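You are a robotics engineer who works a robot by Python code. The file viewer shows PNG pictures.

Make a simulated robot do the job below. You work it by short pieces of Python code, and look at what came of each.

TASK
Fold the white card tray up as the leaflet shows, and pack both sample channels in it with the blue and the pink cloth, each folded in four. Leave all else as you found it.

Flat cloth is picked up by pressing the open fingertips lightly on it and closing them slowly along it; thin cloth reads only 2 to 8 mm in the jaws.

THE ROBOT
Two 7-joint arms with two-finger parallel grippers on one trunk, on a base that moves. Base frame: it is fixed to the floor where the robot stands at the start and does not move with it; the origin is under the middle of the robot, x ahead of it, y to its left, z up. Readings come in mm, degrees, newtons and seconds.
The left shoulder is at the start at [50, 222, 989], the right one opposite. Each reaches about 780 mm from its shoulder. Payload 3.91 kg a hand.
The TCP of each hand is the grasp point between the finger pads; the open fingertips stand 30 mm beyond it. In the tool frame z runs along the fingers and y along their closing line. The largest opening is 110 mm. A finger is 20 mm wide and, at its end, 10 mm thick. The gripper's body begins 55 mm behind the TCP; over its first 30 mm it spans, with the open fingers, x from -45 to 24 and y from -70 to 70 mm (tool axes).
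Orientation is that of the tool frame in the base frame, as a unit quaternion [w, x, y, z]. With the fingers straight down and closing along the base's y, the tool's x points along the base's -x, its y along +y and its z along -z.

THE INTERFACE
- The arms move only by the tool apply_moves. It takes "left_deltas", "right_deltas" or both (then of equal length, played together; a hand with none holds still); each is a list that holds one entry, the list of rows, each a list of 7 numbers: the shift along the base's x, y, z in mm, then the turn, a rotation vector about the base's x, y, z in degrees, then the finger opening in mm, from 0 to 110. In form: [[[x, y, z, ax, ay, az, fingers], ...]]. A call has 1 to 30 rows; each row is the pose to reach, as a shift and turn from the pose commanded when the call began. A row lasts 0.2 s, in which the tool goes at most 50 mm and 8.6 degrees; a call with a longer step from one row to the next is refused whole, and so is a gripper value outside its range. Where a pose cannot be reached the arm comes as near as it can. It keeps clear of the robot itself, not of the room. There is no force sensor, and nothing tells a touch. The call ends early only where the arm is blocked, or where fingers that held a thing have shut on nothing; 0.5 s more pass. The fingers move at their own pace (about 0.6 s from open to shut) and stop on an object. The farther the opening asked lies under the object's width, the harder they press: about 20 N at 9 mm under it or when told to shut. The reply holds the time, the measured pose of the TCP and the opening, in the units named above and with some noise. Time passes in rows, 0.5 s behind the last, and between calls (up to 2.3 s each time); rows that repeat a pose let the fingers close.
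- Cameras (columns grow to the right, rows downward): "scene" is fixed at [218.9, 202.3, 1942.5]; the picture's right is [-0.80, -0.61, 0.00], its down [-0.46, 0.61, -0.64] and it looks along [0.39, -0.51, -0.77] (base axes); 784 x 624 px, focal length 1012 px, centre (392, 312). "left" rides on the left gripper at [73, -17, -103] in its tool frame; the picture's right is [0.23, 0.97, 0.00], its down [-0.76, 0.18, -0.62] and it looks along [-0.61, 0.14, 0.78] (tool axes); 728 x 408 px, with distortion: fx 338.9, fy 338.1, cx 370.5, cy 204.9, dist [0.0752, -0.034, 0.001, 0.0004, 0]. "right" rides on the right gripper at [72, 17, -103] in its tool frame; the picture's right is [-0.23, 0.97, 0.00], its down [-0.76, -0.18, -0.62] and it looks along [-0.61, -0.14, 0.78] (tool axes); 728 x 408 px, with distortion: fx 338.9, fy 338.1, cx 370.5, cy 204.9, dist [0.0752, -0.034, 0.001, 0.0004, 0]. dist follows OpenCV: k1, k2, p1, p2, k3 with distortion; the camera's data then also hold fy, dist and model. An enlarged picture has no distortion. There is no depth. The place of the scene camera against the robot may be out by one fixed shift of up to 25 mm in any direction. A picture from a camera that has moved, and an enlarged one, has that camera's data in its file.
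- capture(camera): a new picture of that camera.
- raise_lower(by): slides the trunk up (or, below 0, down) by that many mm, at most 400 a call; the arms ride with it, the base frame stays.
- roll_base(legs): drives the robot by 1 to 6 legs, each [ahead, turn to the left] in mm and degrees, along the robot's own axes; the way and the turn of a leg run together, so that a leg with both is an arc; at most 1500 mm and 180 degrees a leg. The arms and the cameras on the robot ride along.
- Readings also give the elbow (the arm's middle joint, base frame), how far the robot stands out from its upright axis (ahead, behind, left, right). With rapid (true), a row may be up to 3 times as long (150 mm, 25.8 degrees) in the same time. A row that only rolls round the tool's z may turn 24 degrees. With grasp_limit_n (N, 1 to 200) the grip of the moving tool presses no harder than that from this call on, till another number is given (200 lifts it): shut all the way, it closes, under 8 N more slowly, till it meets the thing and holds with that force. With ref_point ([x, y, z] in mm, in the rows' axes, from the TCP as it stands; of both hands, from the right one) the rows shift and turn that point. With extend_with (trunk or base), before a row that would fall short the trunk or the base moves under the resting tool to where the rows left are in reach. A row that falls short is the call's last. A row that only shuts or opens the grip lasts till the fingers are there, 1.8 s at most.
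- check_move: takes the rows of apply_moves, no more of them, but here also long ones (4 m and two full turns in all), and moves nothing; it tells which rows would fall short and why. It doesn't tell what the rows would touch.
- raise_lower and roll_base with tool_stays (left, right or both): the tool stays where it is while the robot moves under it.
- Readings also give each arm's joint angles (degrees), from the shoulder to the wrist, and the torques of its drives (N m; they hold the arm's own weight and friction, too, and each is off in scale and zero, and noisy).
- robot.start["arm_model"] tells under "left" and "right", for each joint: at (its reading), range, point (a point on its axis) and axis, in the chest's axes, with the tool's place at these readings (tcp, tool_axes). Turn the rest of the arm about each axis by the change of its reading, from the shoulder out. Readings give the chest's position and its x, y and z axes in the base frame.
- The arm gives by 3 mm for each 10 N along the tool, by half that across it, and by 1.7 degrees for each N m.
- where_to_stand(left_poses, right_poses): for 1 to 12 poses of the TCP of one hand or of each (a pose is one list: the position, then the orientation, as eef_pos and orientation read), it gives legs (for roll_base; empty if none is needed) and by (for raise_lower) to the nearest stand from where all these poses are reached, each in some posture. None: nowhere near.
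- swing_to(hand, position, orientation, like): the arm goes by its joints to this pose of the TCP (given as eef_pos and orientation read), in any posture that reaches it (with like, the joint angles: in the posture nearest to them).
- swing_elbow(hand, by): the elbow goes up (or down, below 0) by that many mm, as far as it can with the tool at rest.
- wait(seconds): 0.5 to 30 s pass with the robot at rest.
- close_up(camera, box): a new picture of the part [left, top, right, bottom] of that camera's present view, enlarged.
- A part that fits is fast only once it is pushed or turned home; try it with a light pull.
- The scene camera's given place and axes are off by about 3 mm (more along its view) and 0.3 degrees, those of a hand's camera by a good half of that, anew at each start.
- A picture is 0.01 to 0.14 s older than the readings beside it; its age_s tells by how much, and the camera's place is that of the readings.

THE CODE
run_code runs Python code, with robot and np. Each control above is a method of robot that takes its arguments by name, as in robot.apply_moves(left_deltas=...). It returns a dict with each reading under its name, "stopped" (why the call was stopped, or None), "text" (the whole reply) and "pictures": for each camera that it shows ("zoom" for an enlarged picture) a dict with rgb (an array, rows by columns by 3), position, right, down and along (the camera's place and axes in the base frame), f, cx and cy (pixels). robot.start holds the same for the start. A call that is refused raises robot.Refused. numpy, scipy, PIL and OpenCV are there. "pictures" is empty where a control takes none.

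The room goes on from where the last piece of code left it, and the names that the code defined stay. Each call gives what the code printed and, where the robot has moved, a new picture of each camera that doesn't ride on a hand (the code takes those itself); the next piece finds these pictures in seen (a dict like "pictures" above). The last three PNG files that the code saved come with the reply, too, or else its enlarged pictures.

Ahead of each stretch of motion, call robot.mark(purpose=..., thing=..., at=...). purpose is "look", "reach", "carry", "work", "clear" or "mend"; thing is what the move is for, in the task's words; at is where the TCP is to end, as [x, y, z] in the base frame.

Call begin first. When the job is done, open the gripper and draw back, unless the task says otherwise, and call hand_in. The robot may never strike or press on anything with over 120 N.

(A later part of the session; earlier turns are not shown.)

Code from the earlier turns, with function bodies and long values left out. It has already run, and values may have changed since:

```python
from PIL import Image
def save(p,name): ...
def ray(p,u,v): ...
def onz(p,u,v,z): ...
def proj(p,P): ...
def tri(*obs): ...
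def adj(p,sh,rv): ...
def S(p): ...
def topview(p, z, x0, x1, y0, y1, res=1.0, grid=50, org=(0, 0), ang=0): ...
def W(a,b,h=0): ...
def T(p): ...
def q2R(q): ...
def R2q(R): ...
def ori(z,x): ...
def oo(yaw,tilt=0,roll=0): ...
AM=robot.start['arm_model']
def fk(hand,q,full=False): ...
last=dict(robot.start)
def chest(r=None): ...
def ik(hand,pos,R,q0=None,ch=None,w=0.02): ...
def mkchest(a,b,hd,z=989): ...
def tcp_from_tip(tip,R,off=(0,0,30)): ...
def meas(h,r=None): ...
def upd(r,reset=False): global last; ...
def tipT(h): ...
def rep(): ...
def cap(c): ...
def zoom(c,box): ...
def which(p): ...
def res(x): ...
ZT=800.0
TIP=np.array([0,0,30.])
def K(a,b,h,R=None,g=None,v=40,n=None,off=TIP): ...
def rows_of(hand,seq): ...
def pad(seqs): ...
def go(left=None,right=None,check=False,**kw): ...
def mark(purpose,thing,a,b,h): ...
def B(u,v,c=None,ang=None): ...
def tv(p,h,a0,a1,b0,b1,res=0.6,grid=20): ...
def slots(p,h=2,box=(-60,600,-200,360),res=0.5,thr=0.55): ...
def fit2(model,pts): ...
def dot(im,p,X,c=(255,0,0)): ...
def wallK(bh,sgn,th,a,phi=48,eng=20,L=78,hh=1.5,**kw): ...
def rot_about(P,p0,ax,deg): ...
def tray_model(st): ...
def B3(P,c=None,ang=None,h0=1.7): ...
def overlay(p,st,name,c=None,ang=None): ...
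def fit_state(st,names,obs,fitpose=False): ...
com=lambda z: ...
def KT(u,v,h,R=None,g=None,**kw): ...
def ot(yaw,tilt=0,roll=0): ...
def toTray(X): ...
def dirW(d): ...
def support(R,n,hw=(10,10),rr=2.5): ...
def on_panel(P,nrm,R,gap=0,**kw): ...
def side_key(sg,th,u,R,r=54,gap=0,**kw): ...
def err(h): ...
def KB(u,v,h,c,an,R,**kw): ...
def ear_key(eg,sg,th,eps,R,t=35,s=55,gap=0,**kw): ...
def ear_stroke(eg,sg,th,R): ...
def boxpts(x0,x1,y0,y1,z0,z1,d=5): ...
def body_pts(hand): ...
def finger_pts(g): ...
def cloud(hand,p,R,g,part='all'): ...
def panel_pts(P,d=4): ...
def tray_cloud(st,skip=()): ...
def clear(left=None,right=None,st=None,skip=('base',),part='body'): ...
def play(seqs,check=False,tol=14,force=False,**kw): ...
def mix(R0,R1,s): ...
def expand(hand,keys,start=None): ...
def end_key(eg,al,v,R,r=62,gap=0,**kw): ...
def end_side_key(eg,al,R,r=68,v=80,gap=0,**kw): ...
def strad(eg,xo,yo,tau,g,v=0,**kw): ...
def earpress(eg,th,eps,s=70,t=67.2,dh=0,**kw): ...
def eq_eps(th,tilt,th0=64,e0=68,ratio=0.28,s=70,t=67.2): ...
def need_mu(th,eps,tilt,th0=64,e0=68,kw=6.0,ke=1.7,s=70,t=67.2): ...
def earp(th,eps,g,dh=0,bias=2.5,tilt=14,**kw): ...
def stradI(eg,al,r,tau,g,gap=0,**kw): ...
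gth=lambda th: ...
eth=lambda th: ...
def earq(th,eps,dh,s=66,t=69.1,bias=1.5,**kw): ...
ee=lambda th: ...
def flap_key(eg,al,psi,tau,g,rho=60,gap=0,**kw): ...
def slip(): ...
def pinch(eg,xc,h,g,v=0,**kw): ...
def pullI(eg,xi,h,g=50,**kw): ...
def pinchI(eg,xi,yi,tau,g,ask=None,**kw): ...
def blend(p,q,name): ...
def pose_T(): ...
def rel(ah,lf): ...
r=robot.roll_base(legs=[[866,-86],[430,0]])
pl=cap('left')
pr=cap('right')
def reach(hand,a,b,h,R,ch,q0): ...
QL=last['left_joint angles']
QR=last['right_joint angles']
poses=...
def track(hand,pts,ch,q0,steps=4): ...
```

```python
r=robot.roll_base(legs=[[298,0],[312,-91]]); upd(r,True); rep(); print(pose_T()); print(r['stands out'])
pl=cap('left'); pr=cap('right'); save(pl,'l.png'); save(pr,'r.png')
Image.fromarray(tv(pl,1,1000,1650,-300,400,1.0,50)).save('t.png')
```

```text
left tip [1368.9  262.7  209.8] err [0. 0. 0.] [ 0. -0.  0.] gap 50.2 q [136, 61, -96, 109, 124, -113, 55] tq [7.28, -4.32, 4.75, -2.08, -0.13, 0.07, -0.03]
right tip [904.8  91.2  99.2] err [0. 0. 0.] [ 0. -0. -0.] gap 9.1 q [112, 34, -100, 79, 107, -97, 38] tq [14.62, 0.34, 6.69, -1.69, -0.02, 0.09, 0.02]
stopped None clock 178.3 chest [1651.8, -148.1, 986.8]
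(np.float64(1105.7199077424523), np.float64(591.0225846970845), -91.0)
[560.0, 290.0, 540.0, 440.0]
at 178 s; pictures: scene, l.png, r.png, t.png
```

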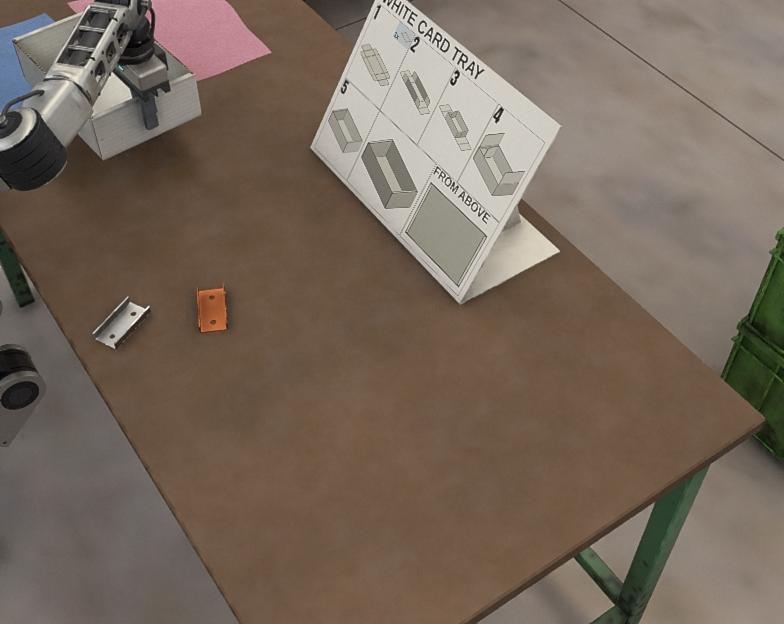

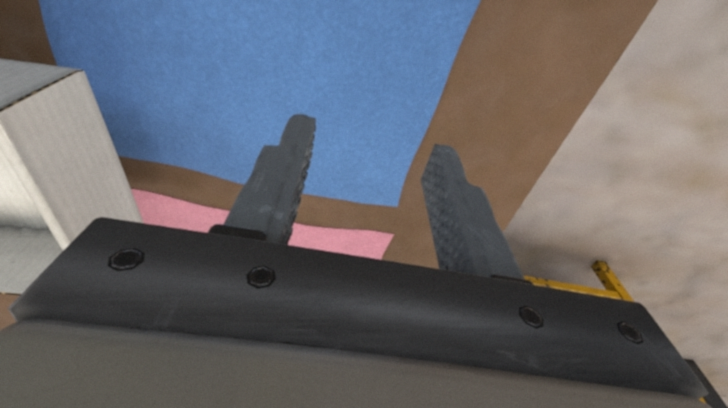

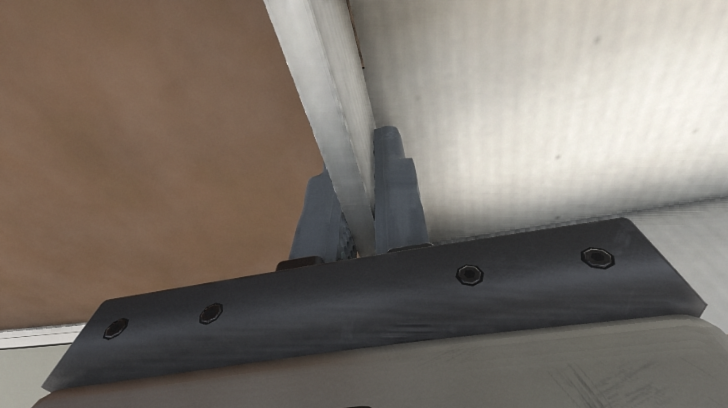

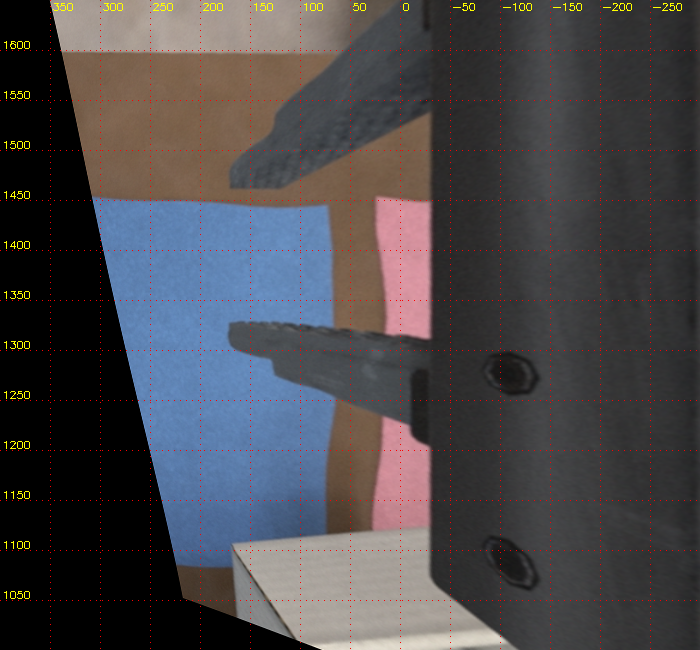

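```python
BC=np.array([890.,200.]); BA=0.
Rk=[K(790,178,75,oo(-89),v=40),K(758.5,200,45,oo(-90),v=30),K(758.5,200,30,n=1),K(758.5,200,26,n=1),1]
mark('carry','white card tray',758.5,200,56)
go(right=Rk); rep()
Rk=[K(758.5,200,26,g=36,n=2),K(758.5,200,100,v=40),K(800,225,135,g=44,n=2)]
Lk=[K(1400,325,130,oo(-90,10),44,n=6)]
go(left=Lk,right=Rk,check=True)
mark('clear','white card tray',800,225,165)
go(left=Lk,right=Rk); rep()
pl=cap('left'); pr=cap('right'); save(pl,'l.png'); save(pr,'r.png')
Image.fromarray(tv(pl,1,1000,1650,-100,400,1.0,50)).save('t.png')
```

```text
left tip [1368.8  262.4  209.7] err [-0.1 -0.3 -0.1] [-0.   0.  -0.1] gap 50.2 q [136, 61, -96, 109, 124, -113, 55] tq [6.92, -4.85, 4.74, -2.42, -0.13, 0.03, -0.06]
right tip [757.9 200.3  26. ] err [-0.7  0.2  0. ] [ 0.1 -0.2 -0. ] gap 9.1 q [111, 71, -104, 108, 99, -94, 36] tq [9.02, -2.78, 6.73, -1.19, -0.04, 0.01, 0.01]
stopped None clock 180.4 chest [1651.8, -148.3, 986.0]
6 rows; every row is in reach
left tip [1399.7  324.6  129.6] err [-0.4 -0.4 -0.4] [ 0.  -0.3  0. ] gap 44.1 q [136, 84, -94, 137, 116, -108, 58] tq [3.85, -6.38, 3.86, -2.56, -0.2, 0.03, -0.02]
right tip [799.8 225.1 135.3] err [-0.2  0.1  0.3] [ 0.  0. -0.] gap 44.5 q [123, 65, -97, 108, 111, -107, 45] tq [8.05, -3.7, 6.08, -2.27, -0.06, 0.0, -0.05]
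stopped None clock 182.2 chest [1651.9, -148.3, 986.7]
at 182 s; pictures: scene, l.png, r.png, t.png
```

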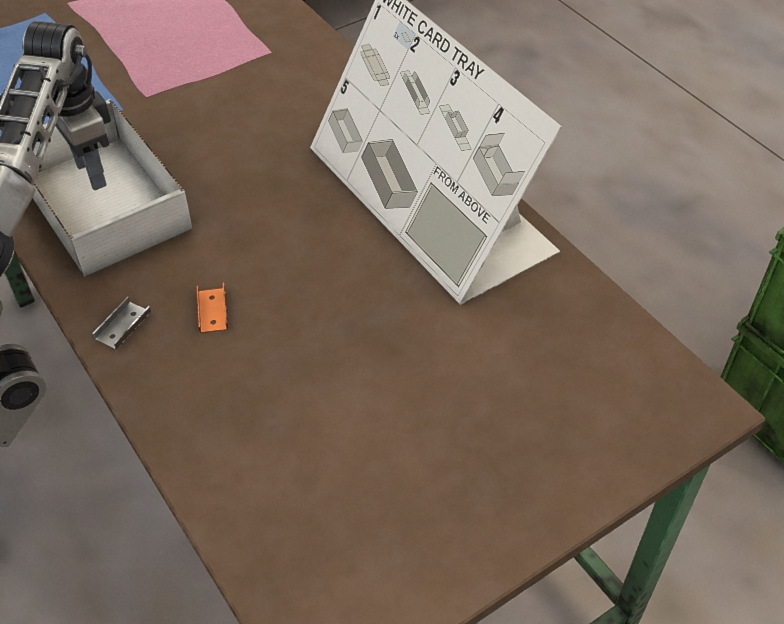

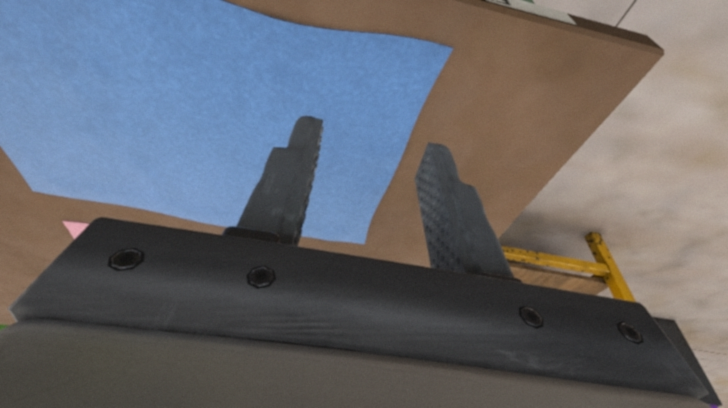

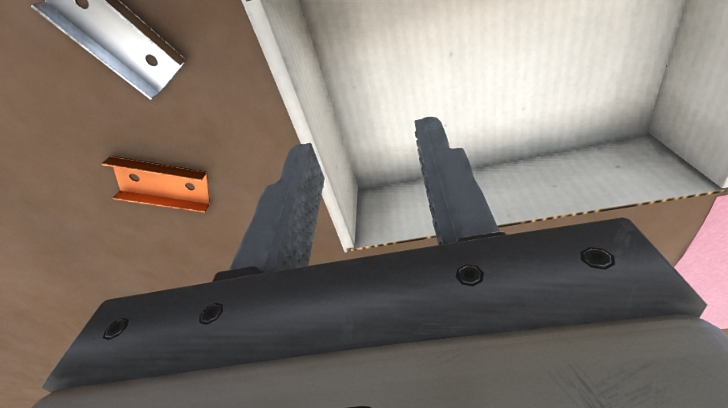

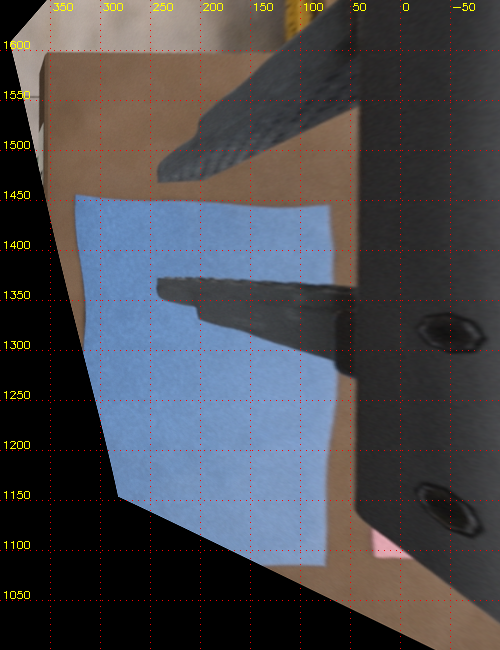

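```python
PR_chan=pr
za=zoom('right',[560,0,728,200]); save(za,'za.png')
zb=zoom('right',[250,0,420,220]); save(zb,'zb.png')
zc=zoom('right',[20,0,240,230]); ZC=zc; 
Image.fromarray(np.hstack([tv(pr,0,520,700,100,350,0.4,20),tv(S(cap('scene')),0,520,700,100,350,0.4,20)])).save('t.png')
print([T(onz(pl,u,v,ZT+1))[:2].round(1) for u,v in [(453,47),(366,243),(33,191)]])
```

```text
[array([1455.7,  325.5]), array([1447.4,   73.9]), array([1085.3,   75.3])]
at 182 s; pictures: za.png, zb.png, t.png
```

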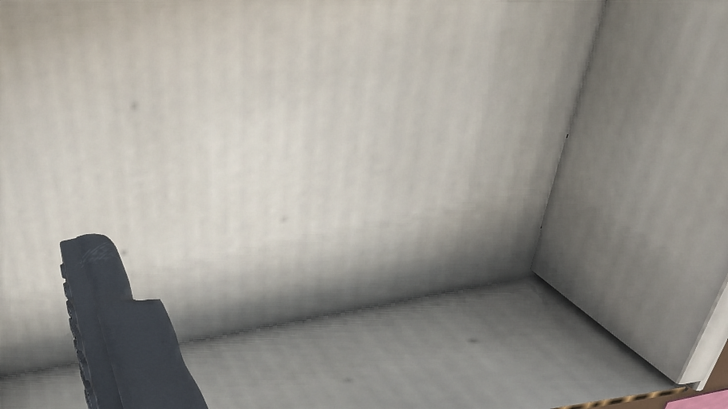

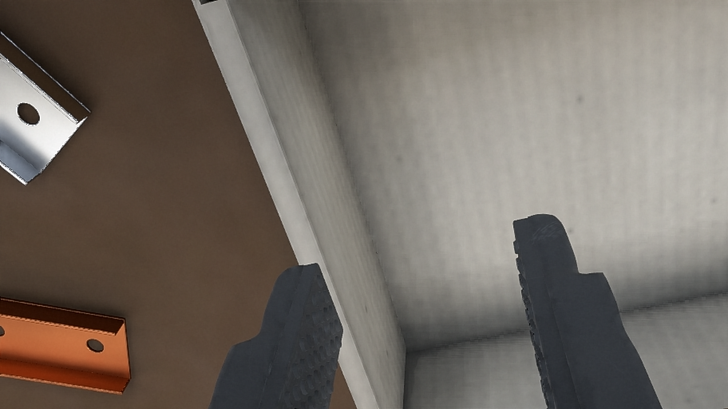

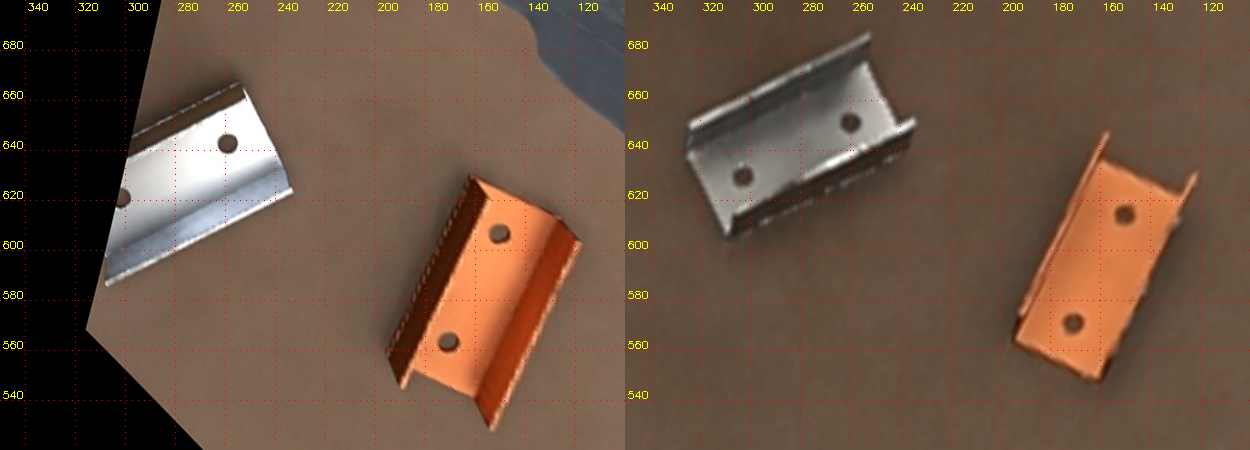

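```python
mark('reach','blue cloth',1115,315,30)
go(right=[K(985,312,130,oo(-90,10),44,v=45)]); rep()
pr=cap('right'); save(pr,'r.png')
za=zoom('right',[60,20,300,200]); save(za,'za.png')
Image.fromarray(tv(pr,1,700,1300,0,400,0.8,50)).save('t.png')
```

```text
left tip [1399.7  324.6  129.6] err [-0.5 -0.5 -0.3] [ 0.1 -0.4  0. ] gap 44.1 q [136, 84, -94, 137, 116, -108, 58] tq [3.76, -5.61, 3.95, -2.27, -0.26, 0.13, -0.05]
right tip [984.8 311.2 130.8] err [-0.2 -0.9  0.9] [ 0.2 -0.1 -0. ] gap 44.5 q [130, 42, -91, 132, 119, -89, 89] tq [8.05, -0.59, 4.85, -3.93, -0.25, 0.01, -0.03]
stopped None clock 184.3 chest [1651.8, -148.3, 986.9]
at 184 s; pictures: scene, r.png, za.png, t.png
```

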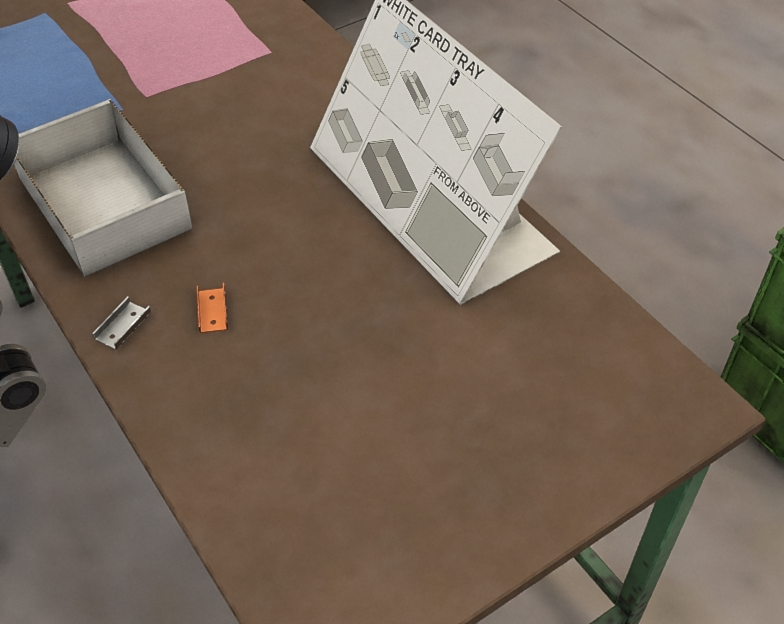

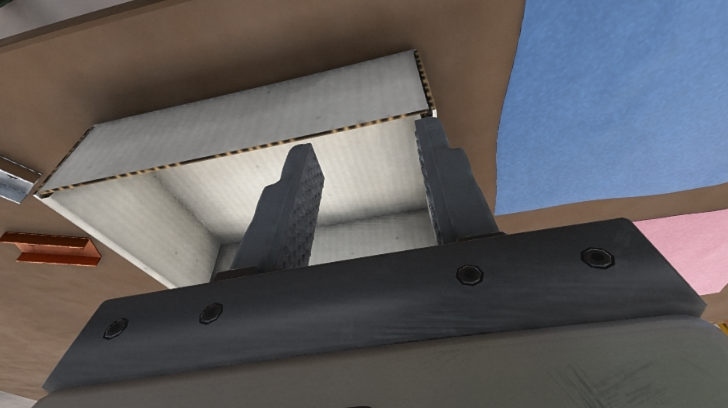

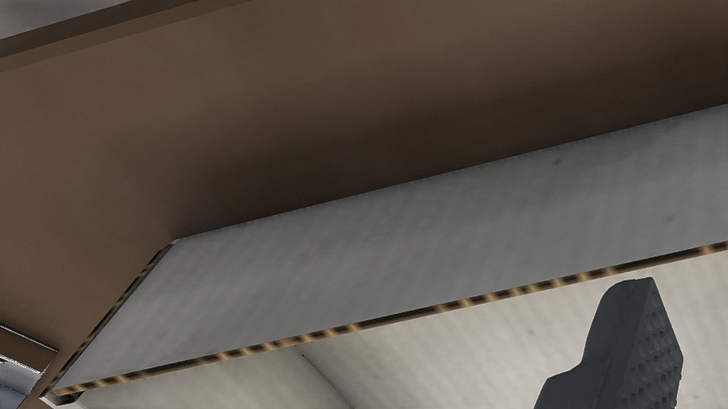

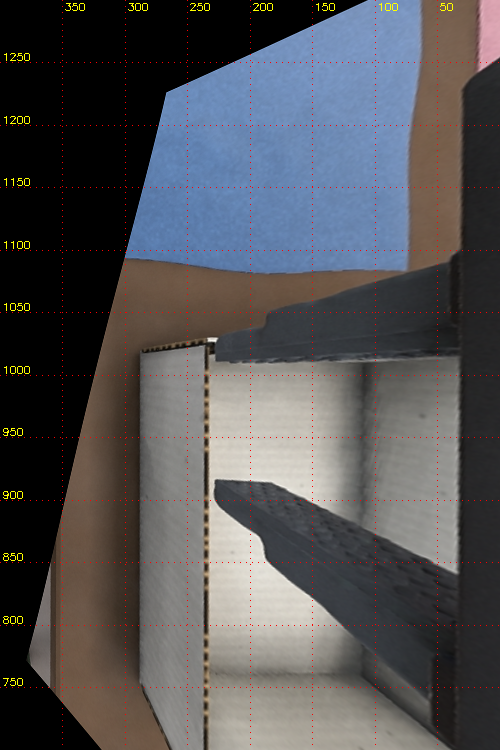

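```python
za=zoom('scene',[10,95,145,205]); save(za,'za.png')
zb=zoom('right',[130,160,260,270]); save(zb,'zb.png')
print([T(onz(pr,u,v,ZT+0.5))[:2].round(1) for u,v in [(94,124),(414,49),(496,215),(525,2)]])
print([T(onz(pr,u,v,ZT+82))[:2].round(1) for u,v in [(33,194),(436,111)]])
```

```text
[array([754.9, 288.8]), array([1018.8,  287.7]), array([1086.4,   73.7]), array([1093.9,  299.2])]
[array([757.3, 290.8]), array([1021.2,  288.2])]
at 184 s; pictures: za.png, zb.png
```

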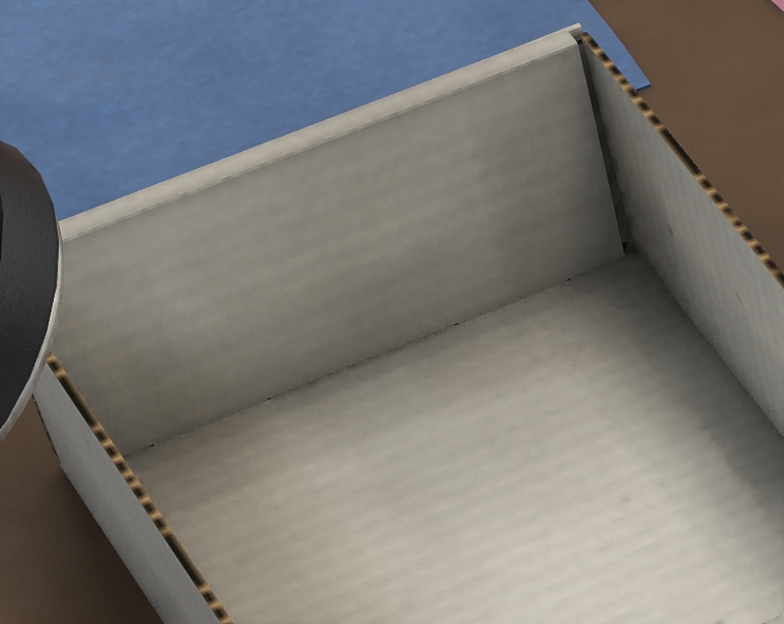

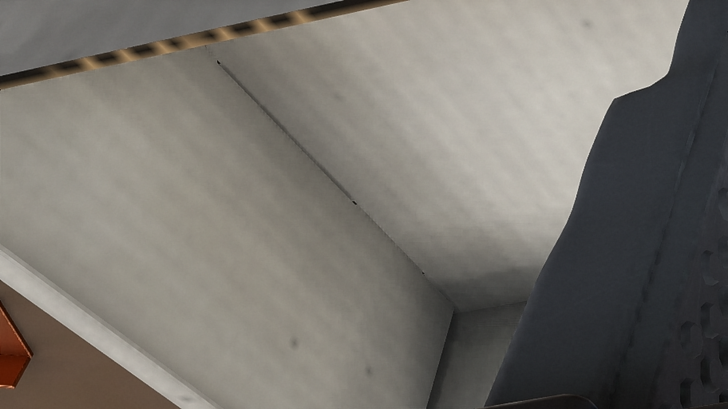

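```python
Rk=[K(1075,312,105,oo(-90,5),40,n=2),K(1125,311,50,oo(-90,0),40,n=2)]
Lk=[K(1420,311,50,oo(-90,0),40,n=4)]
go(left=Lk,right=Rk); rep()
pl=cap('left'); pr=cap('right'); save(pl,'l.png'); save(pr,'r.png')
Image.fromarray(np.hstack([tv(pl,1,1330,1480,220,380,0.3,20),tv(pr,1,1060,1210,220,380,0.3,20)])).save('t.png')
```

```text
left tip [1419.8  311.    49.3] err [-0.2  0.1 -0.7] [-0.2 -0.  -0. ] gap 41.0 q [123, 87, -103, 135, 105, -102, 50] tq [4.4, -4.27, 5.0, -1.36, -0.06, -0.05, -0.08]
right tip [1124.6  311.    50.6] err [-0.3 -0.   0.6] [ 0.1  0.2 -0. ] gap 40.3 q [119, 10, -98, 114, 115, -77, 98] tq [10.01, 3.33, 5.86, -2.49, -0.24, 0.16, 0.06]
stopped None clock 185.6 chest [1651.7, -148.1, 987.3]
at 186 s; pictures: scene, l.png, r.png, t.png
```

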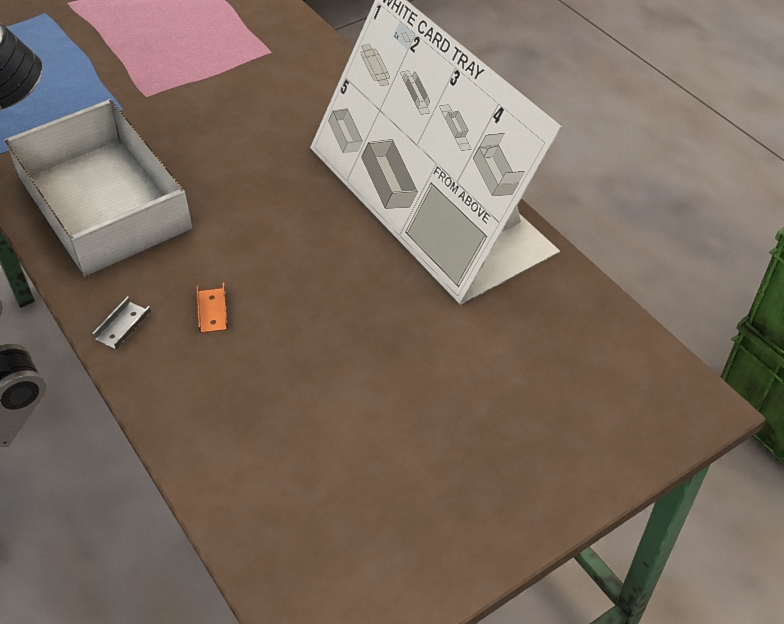

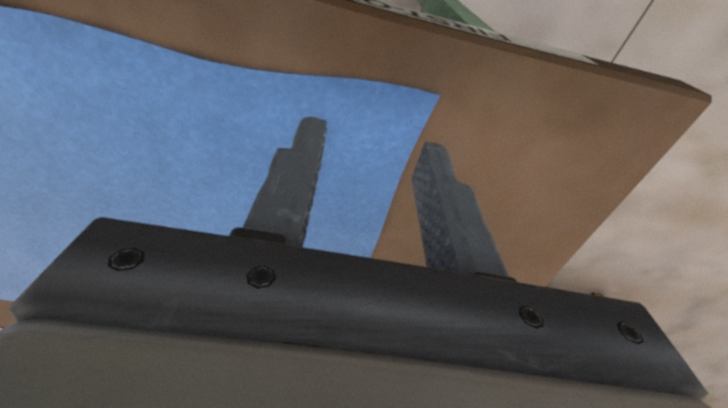

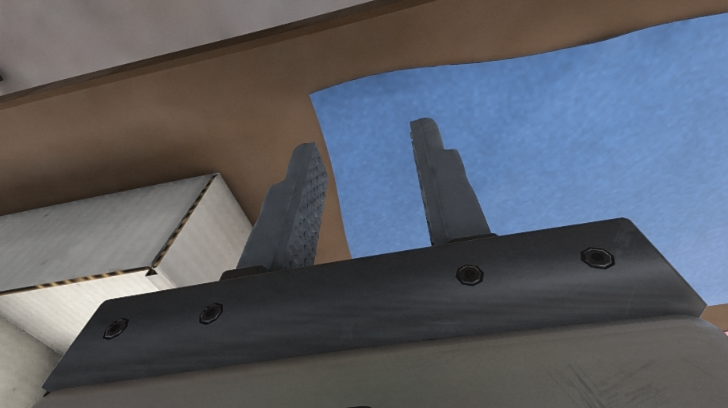

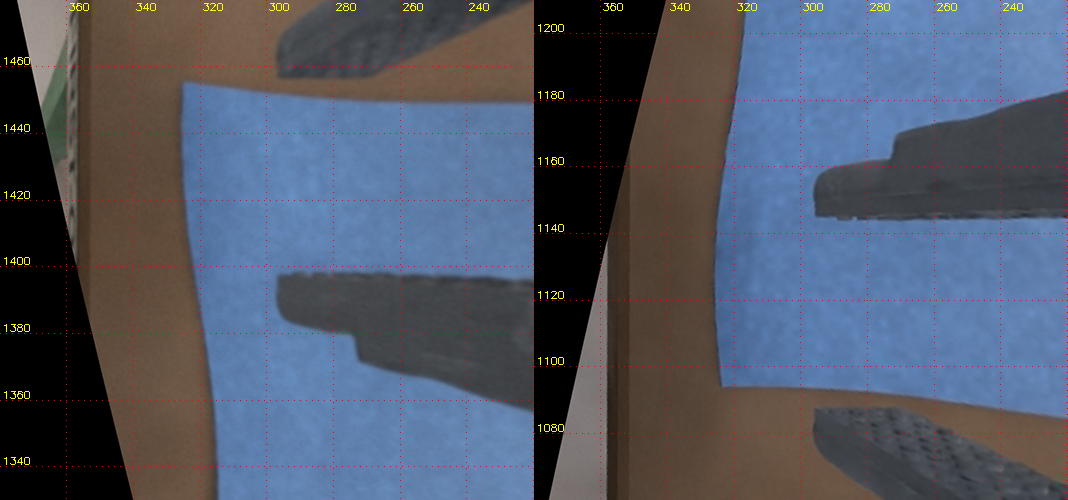

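```python
D0=oo(-90,0)
go(left=[K(1420,311,12,D0,40,n=1),K(1420,311,3,n=1),K(1420,311,-1,n=1)],right=[K(1128,311,12,D0,40,n=1),K(1128,311,3,n=1),K(1128,311,-1,n=1)]); rep()
pl=cap('left'); pr=cap('right'); save(pl,'l.png'); save(pr,'r.png')
```

```text
left tip [1419.1  310.2    1.6] err [-0.9 -0.7  2.6] [-0.1 -0.1 -0.1] gap 39.5 q [116, 89, -107, 137, 96, -95, 49] tq [2.27, -3.14, 3.03, -0.13, -0.08, 0.0, -0.06]
right tip [1127.9  310.9    1.5] err [-0.1 -0.1  2.5] [-0.2 -0.  -0. ] gap 40.3 q [114, 8, -103, 116, 108, -72, 101] tq [9.16, 2.46, 4.66, -1.37, -0.07, 0.13, 0.0]
stopped None clock 187.0 chest [1651.6, -147.8, 987.4]
at 187 s; pictures: scene, l.png, r.png
```

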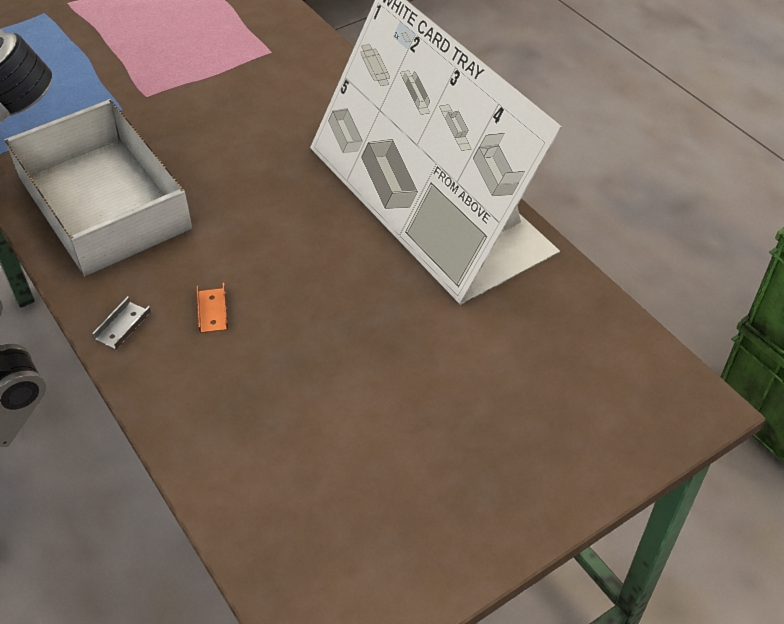

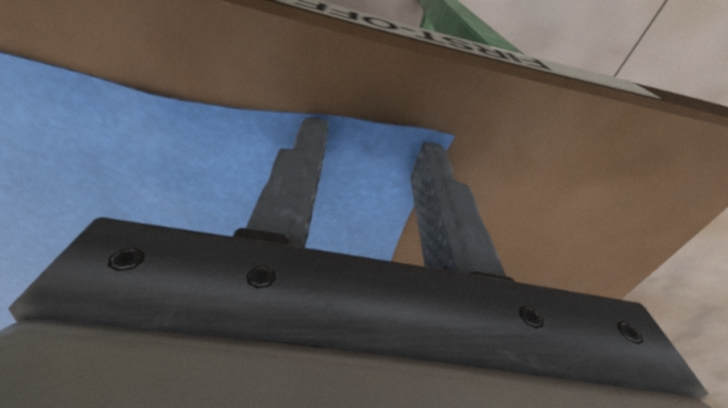

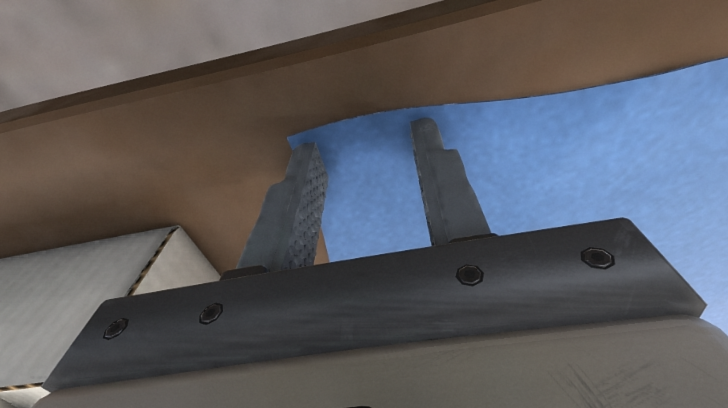

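```python
mark('work','blue cloth',1146,311,30)
go(left=[K(1402,311,-0.5,g=5,n=7),K(1402,311,0,g=0,n=1)],right=[K(1146,311,-0.5,g=5,n=7),K(1146,311,0,g=0,n=1)]); rep()
pl=cap('left'); pr=cap('right'); save(pl,'l.png'); save(pr,'r.png')
```

```text
left tip [1402.5  310.6    1.6] err [ 0.6 -0.4  1.6] [-0.1  0.1 -0.1] gap 2.7 q [115, 86, -107, 138, 97, -94, 53] tq [2.81, -3.07, 3.58, 0.18, 0.22, 0.26, -0.09]
right tip [1145.8  310.8    1.6] err [-0.3 -0.1  1.6] [-0.2 -0.1 -0.1] gap 2.7 q [114, 5, -103, 113, 109, -72, 102] tq [9.19, 2.13, 5.4, -2.23, -0.21, 0.23, 0.0]
stopped None clock 189.0 chest [1651.8, -148.0, 986.7]
at 189 s; pictures: scene, l.png, r.png
```

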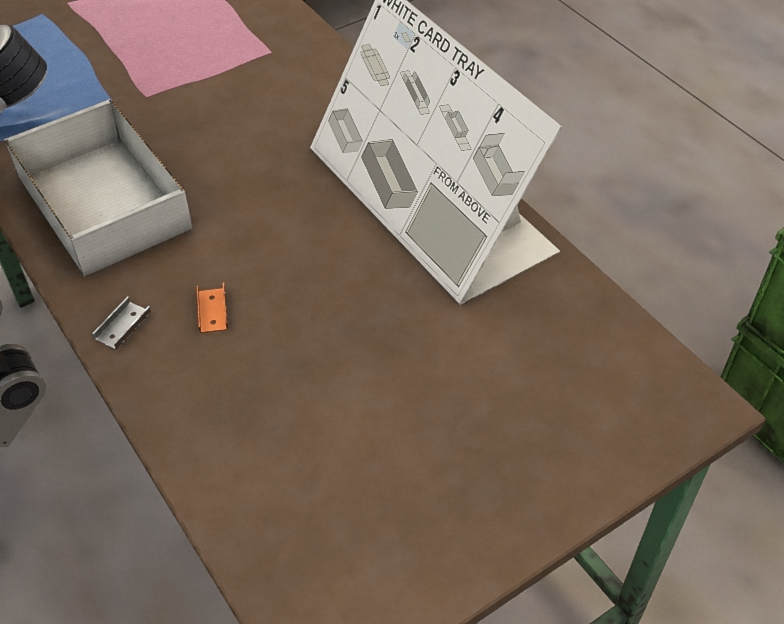

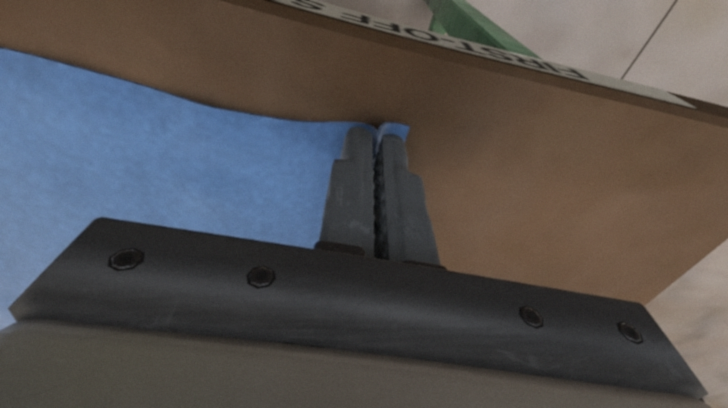

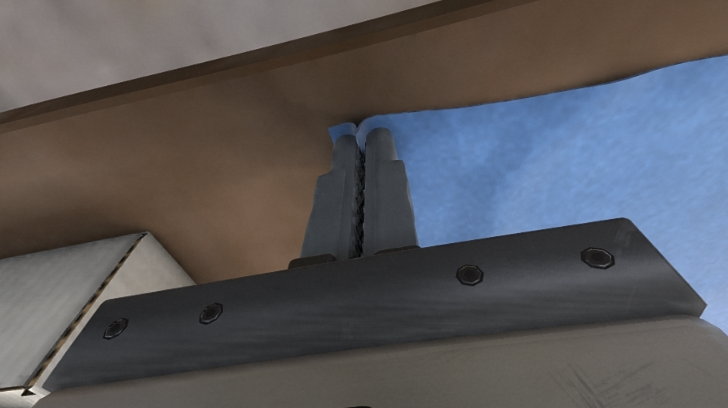

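```python
za=zoom('scene',[0,0,200,160]); save(za,'za.png')
Image.fromarray(np.hstack([tv(pl,1,1050,1500,150,380,0.7,20),tv(pr,1,1050,1500,150,380,0.7,20),tv(S(za),1,1050,1500,-20,380,0.7,20)])).save('t.png')
```

```text
at 189 s; pictures: za.png, t.png
```

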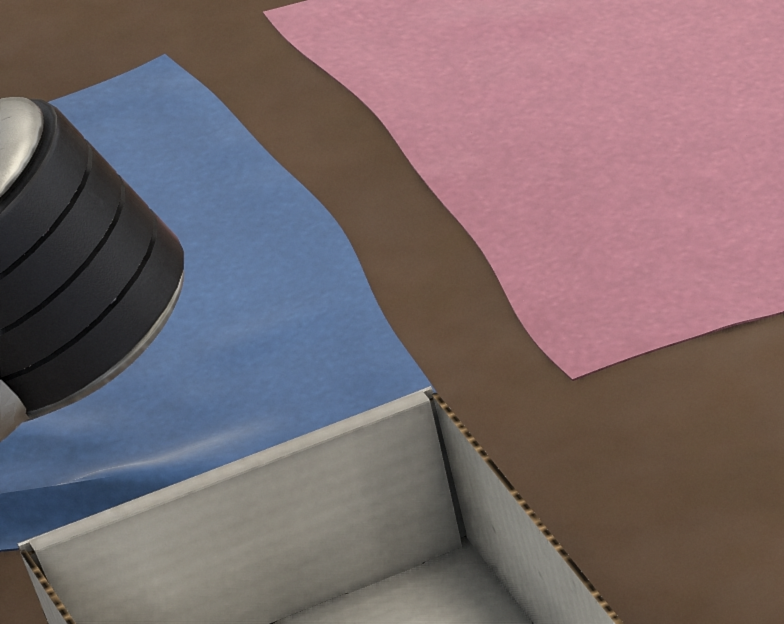

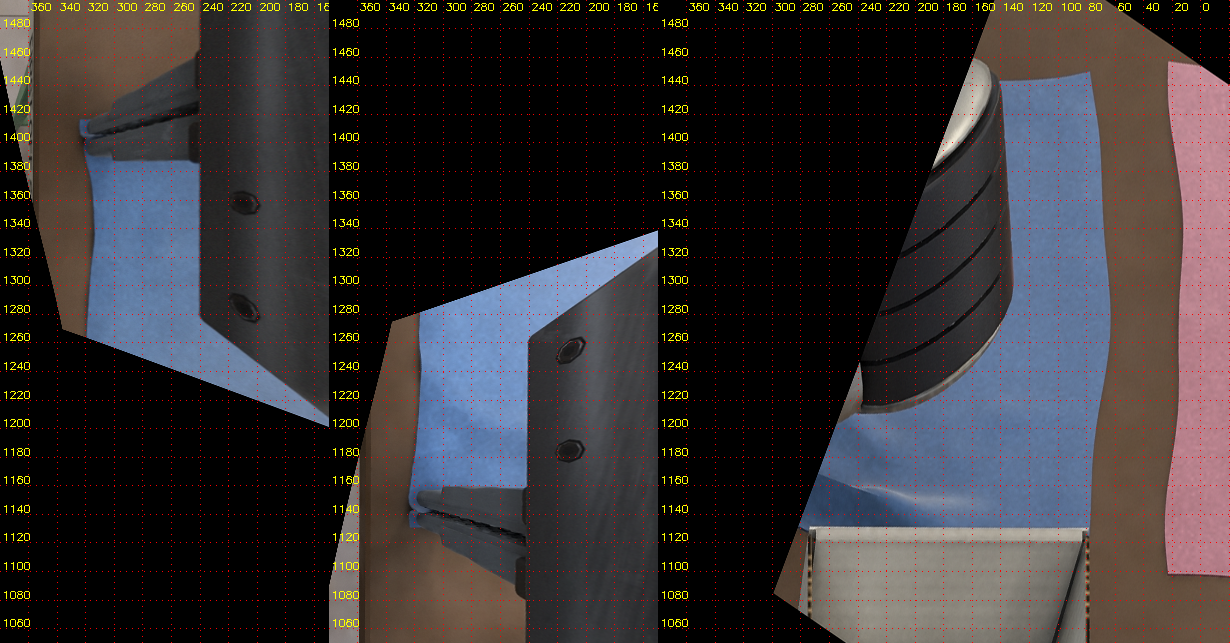

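```python
def arc(a0,a1,pts):
    return [K(a0+(a1-a0)*s,b,h,oo(-90,t),n=1) for s,b,h,t in pts]
pts=[(0,308,12,0),(0.05,298,32,-1),(0.15,280,55,-3),(0.3,256,76,-6),(0.45,228,90,-10),(0.6,198,94,-14),(0.75,170,84,-18),(0.9,146,66,-22),(1,128,46,-25)]
Lk=arc(1402,1394,pts); Rk=arc(1146,1138,pts)
mark('work','blue cloth',1138,100,40)
go(left=Lk,right=Rk); rep()
pl=cap('left'); pr=cap('right'); save(pl,'l.png'); save(pr,'r.png')
za=zoom('scene',[0,0,200,160]); save(za,'za.png')
```

```text
left tip [1393.9  127.6   45.9] err [-0.1 -0.5 -0.2] [ 0.3 -0.  -0.2] gap 2.7 q [108, 39, -111, 65, 117, -110, 26] tq [13.34, -1.15, 5.46, -0.9, -0.05, -0.26, -0.01]
right tip [1138.2  128.2   47. ] err [0.3 0.2 1. ] [ 0.1 -0.   0.3] gap 2.7 q [99, -14, -100, 27, 122, -111, 43] tq [15.72, 2.79, 3.35, -1.52, 0.02, -0.18, 0.05]
stopped None clock 191.3 chest [1651.9, -148.1, 986.7]
at 192 s; pictures: scene, l.png, r.png, za.png
```

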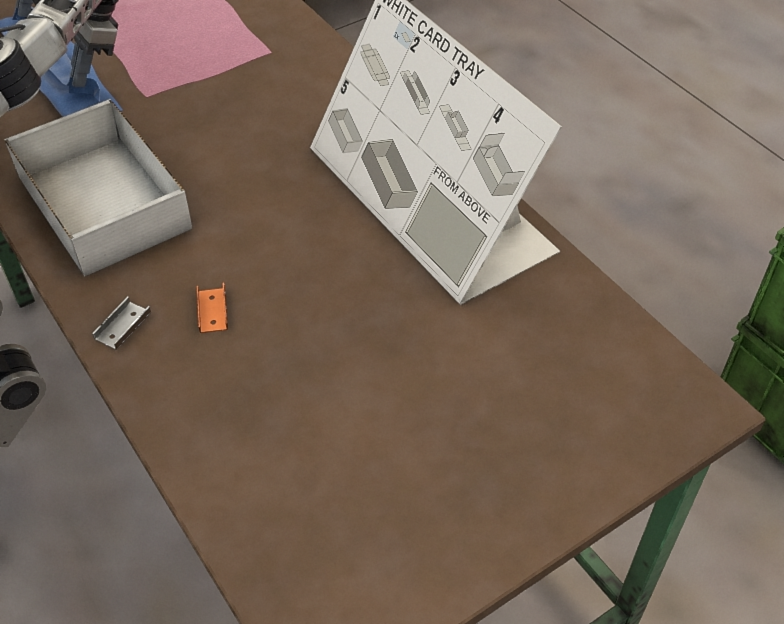

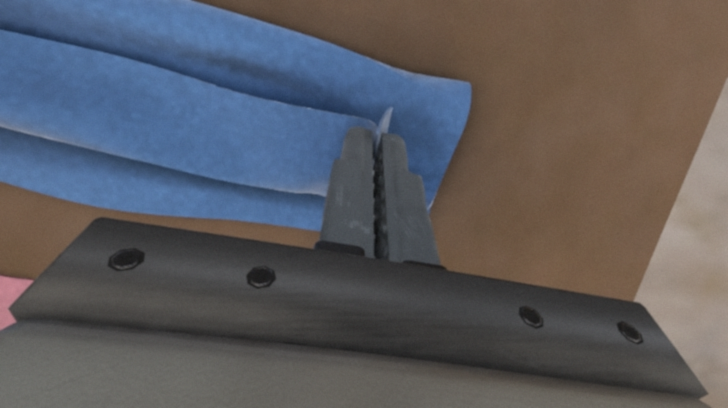

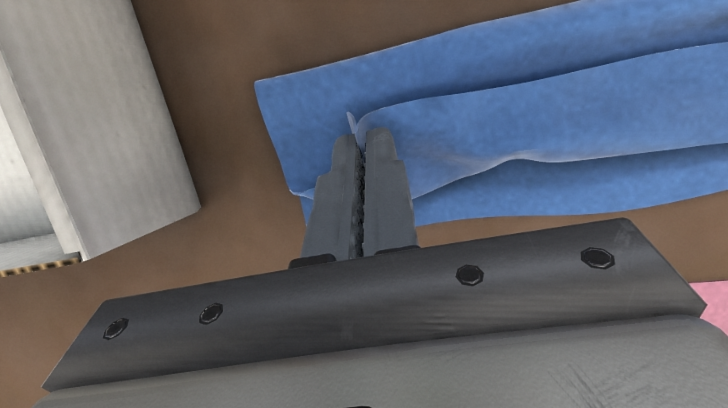

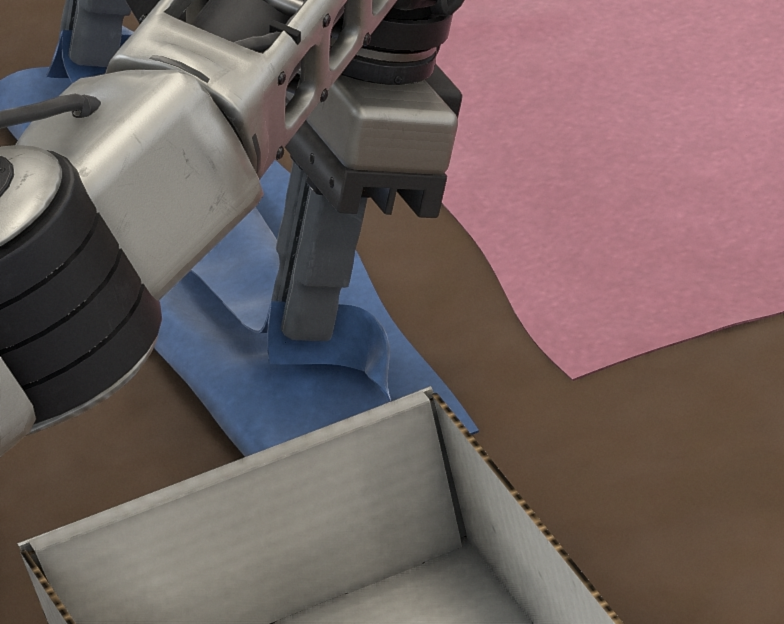

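```python
Image.fromarray(np.hstack([tv(pl,4,1050,1500,20,260,0.5,20),tv(pr,4,1050,1500,20,260,0.5,20)])).save('t.png')
zl=zoom('left',[250,50,500,240]); save(zl,'zl.png')
zr=zoom('right',[230,50,480,240]); save(zr,'zr.png')
```

```text
at 192 s; pictures: t.png, zl.png, zr.png
```

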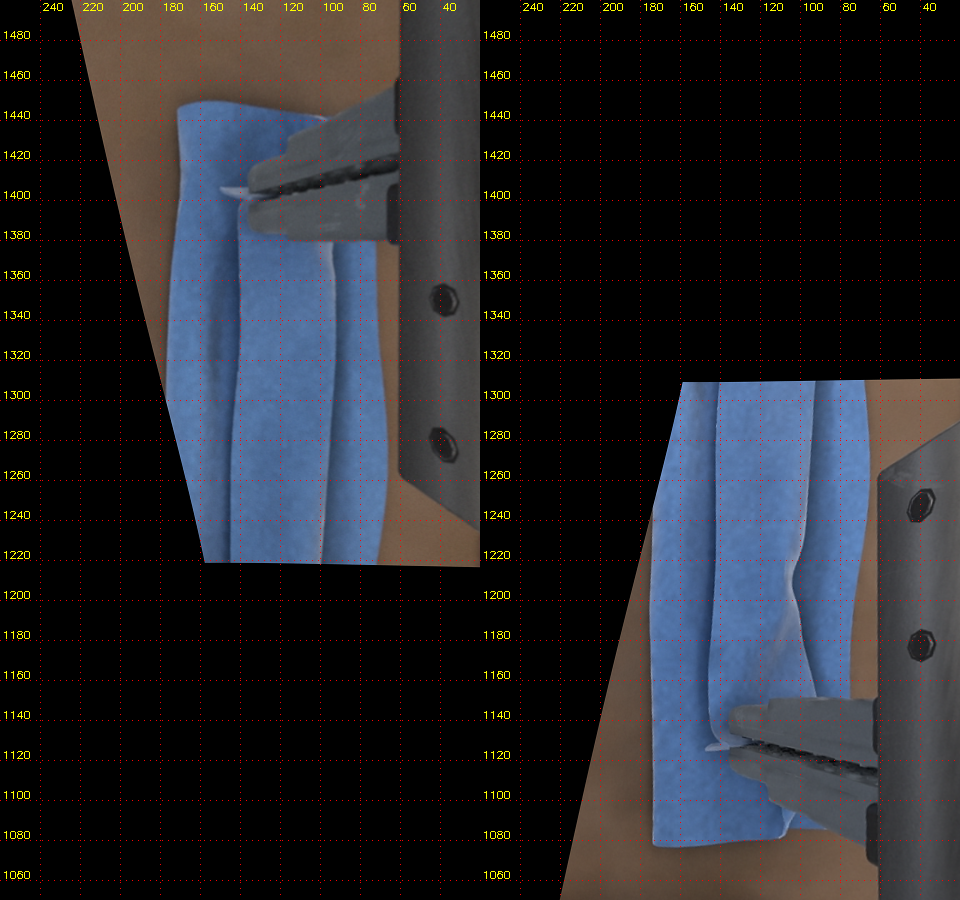

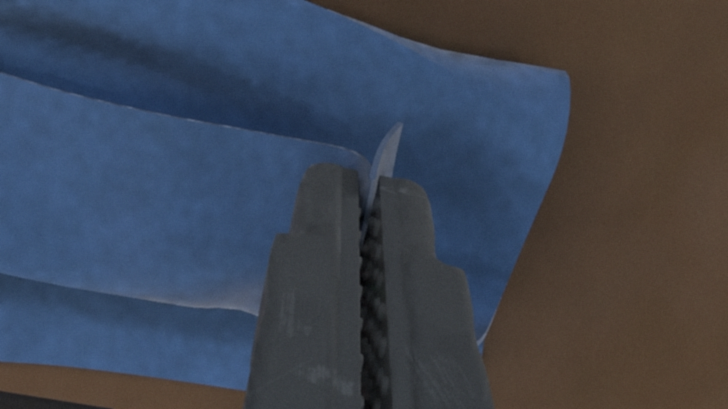

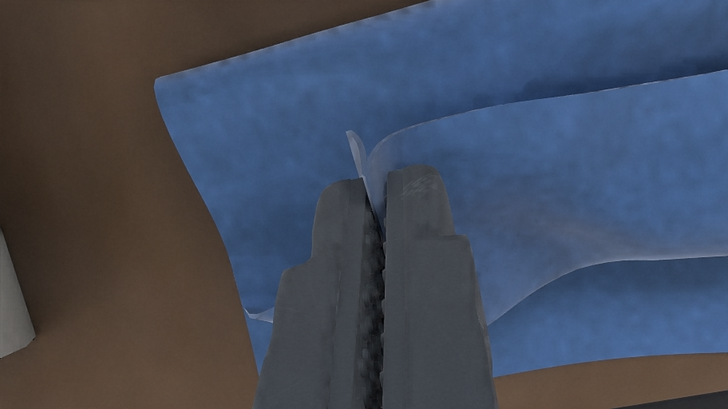

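```python
ch=mkchest(pose_T()[0],pose_T()[1],-91,986+170)
for hand,a in(('left',1398),('right',1142)):
    track(hand,[('now',a,128,216,oo(-90,-25)),('hang',a,310,245,oo(-90,-10)),('mid',a,165,120,oo(-90,-10)),('end',a,260,3,oo(-90,0))],ch,last[hand+'_joint angles'])
track('right',[('end',1142,260,3,oo(-90,0)),('pk',1130,10,0,oo(-90,0))],ch,last['right_joint angles'])
mark('mend','blue cloth',1142,300,275)
r=robot.raise_lower(by=170); upd(r,True); rep()
za=zoom('scene',[0,0,200,160]); save(za,'za.png')
pl=cap('left'); pr=cap('right'); save(pl,'l.png'); save(pr,'r.png')
```

```text
now        e=0.0 [ 108   40 -111   67  117 -110   26]
  hang       e=0.0 [ 125   77 -105  128  117 -107   55]
  mid        e=0.0 [ 105   57 -113   97  103  -86   39]
  end        e=0.0 [  93   71 -123  123   74  -65   56]
  now        e=0.0 [ 100  -13 -100   31  123 -110   46]
  hang       e=0.0 [115   8 -93 104 124 -85  92]
  mid        e=0.0 [  98    2 -105   74  112  -82   67]
  end        e=0.0 [  92    2 -118  100   87  -62   98]
  end        e=0.0 [  82    6 -108  100   79  -74   96]
  pk         e=13.0 [ 76 -21 -96   8  89 -74  29]
left tip [1394.1  127.9  215. ] err [0. 0. 0.] [-0. -0. -0.] gap 2.7 q [108, 39, -111, 65, 117, -110, 26] tq [13.51, -2.13, 5.21, -1.4, 0.08, -0.4, -0.04]
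right tip [1137.6  127.7  215.7] err [0. 0. 0.] [ 0.  0. -0.] gap 2.7 q [100, -14, -102, 28, 124, -111, 43] tq [15.97, 1.64, 3.95, -2.1, 0.19, -0.36, -0.03]
stopped None clock 194.7 chest [1651.9, -148.4, 1155.9]
at 195 s; pictures: scene, za.png, l.png, r.png
```

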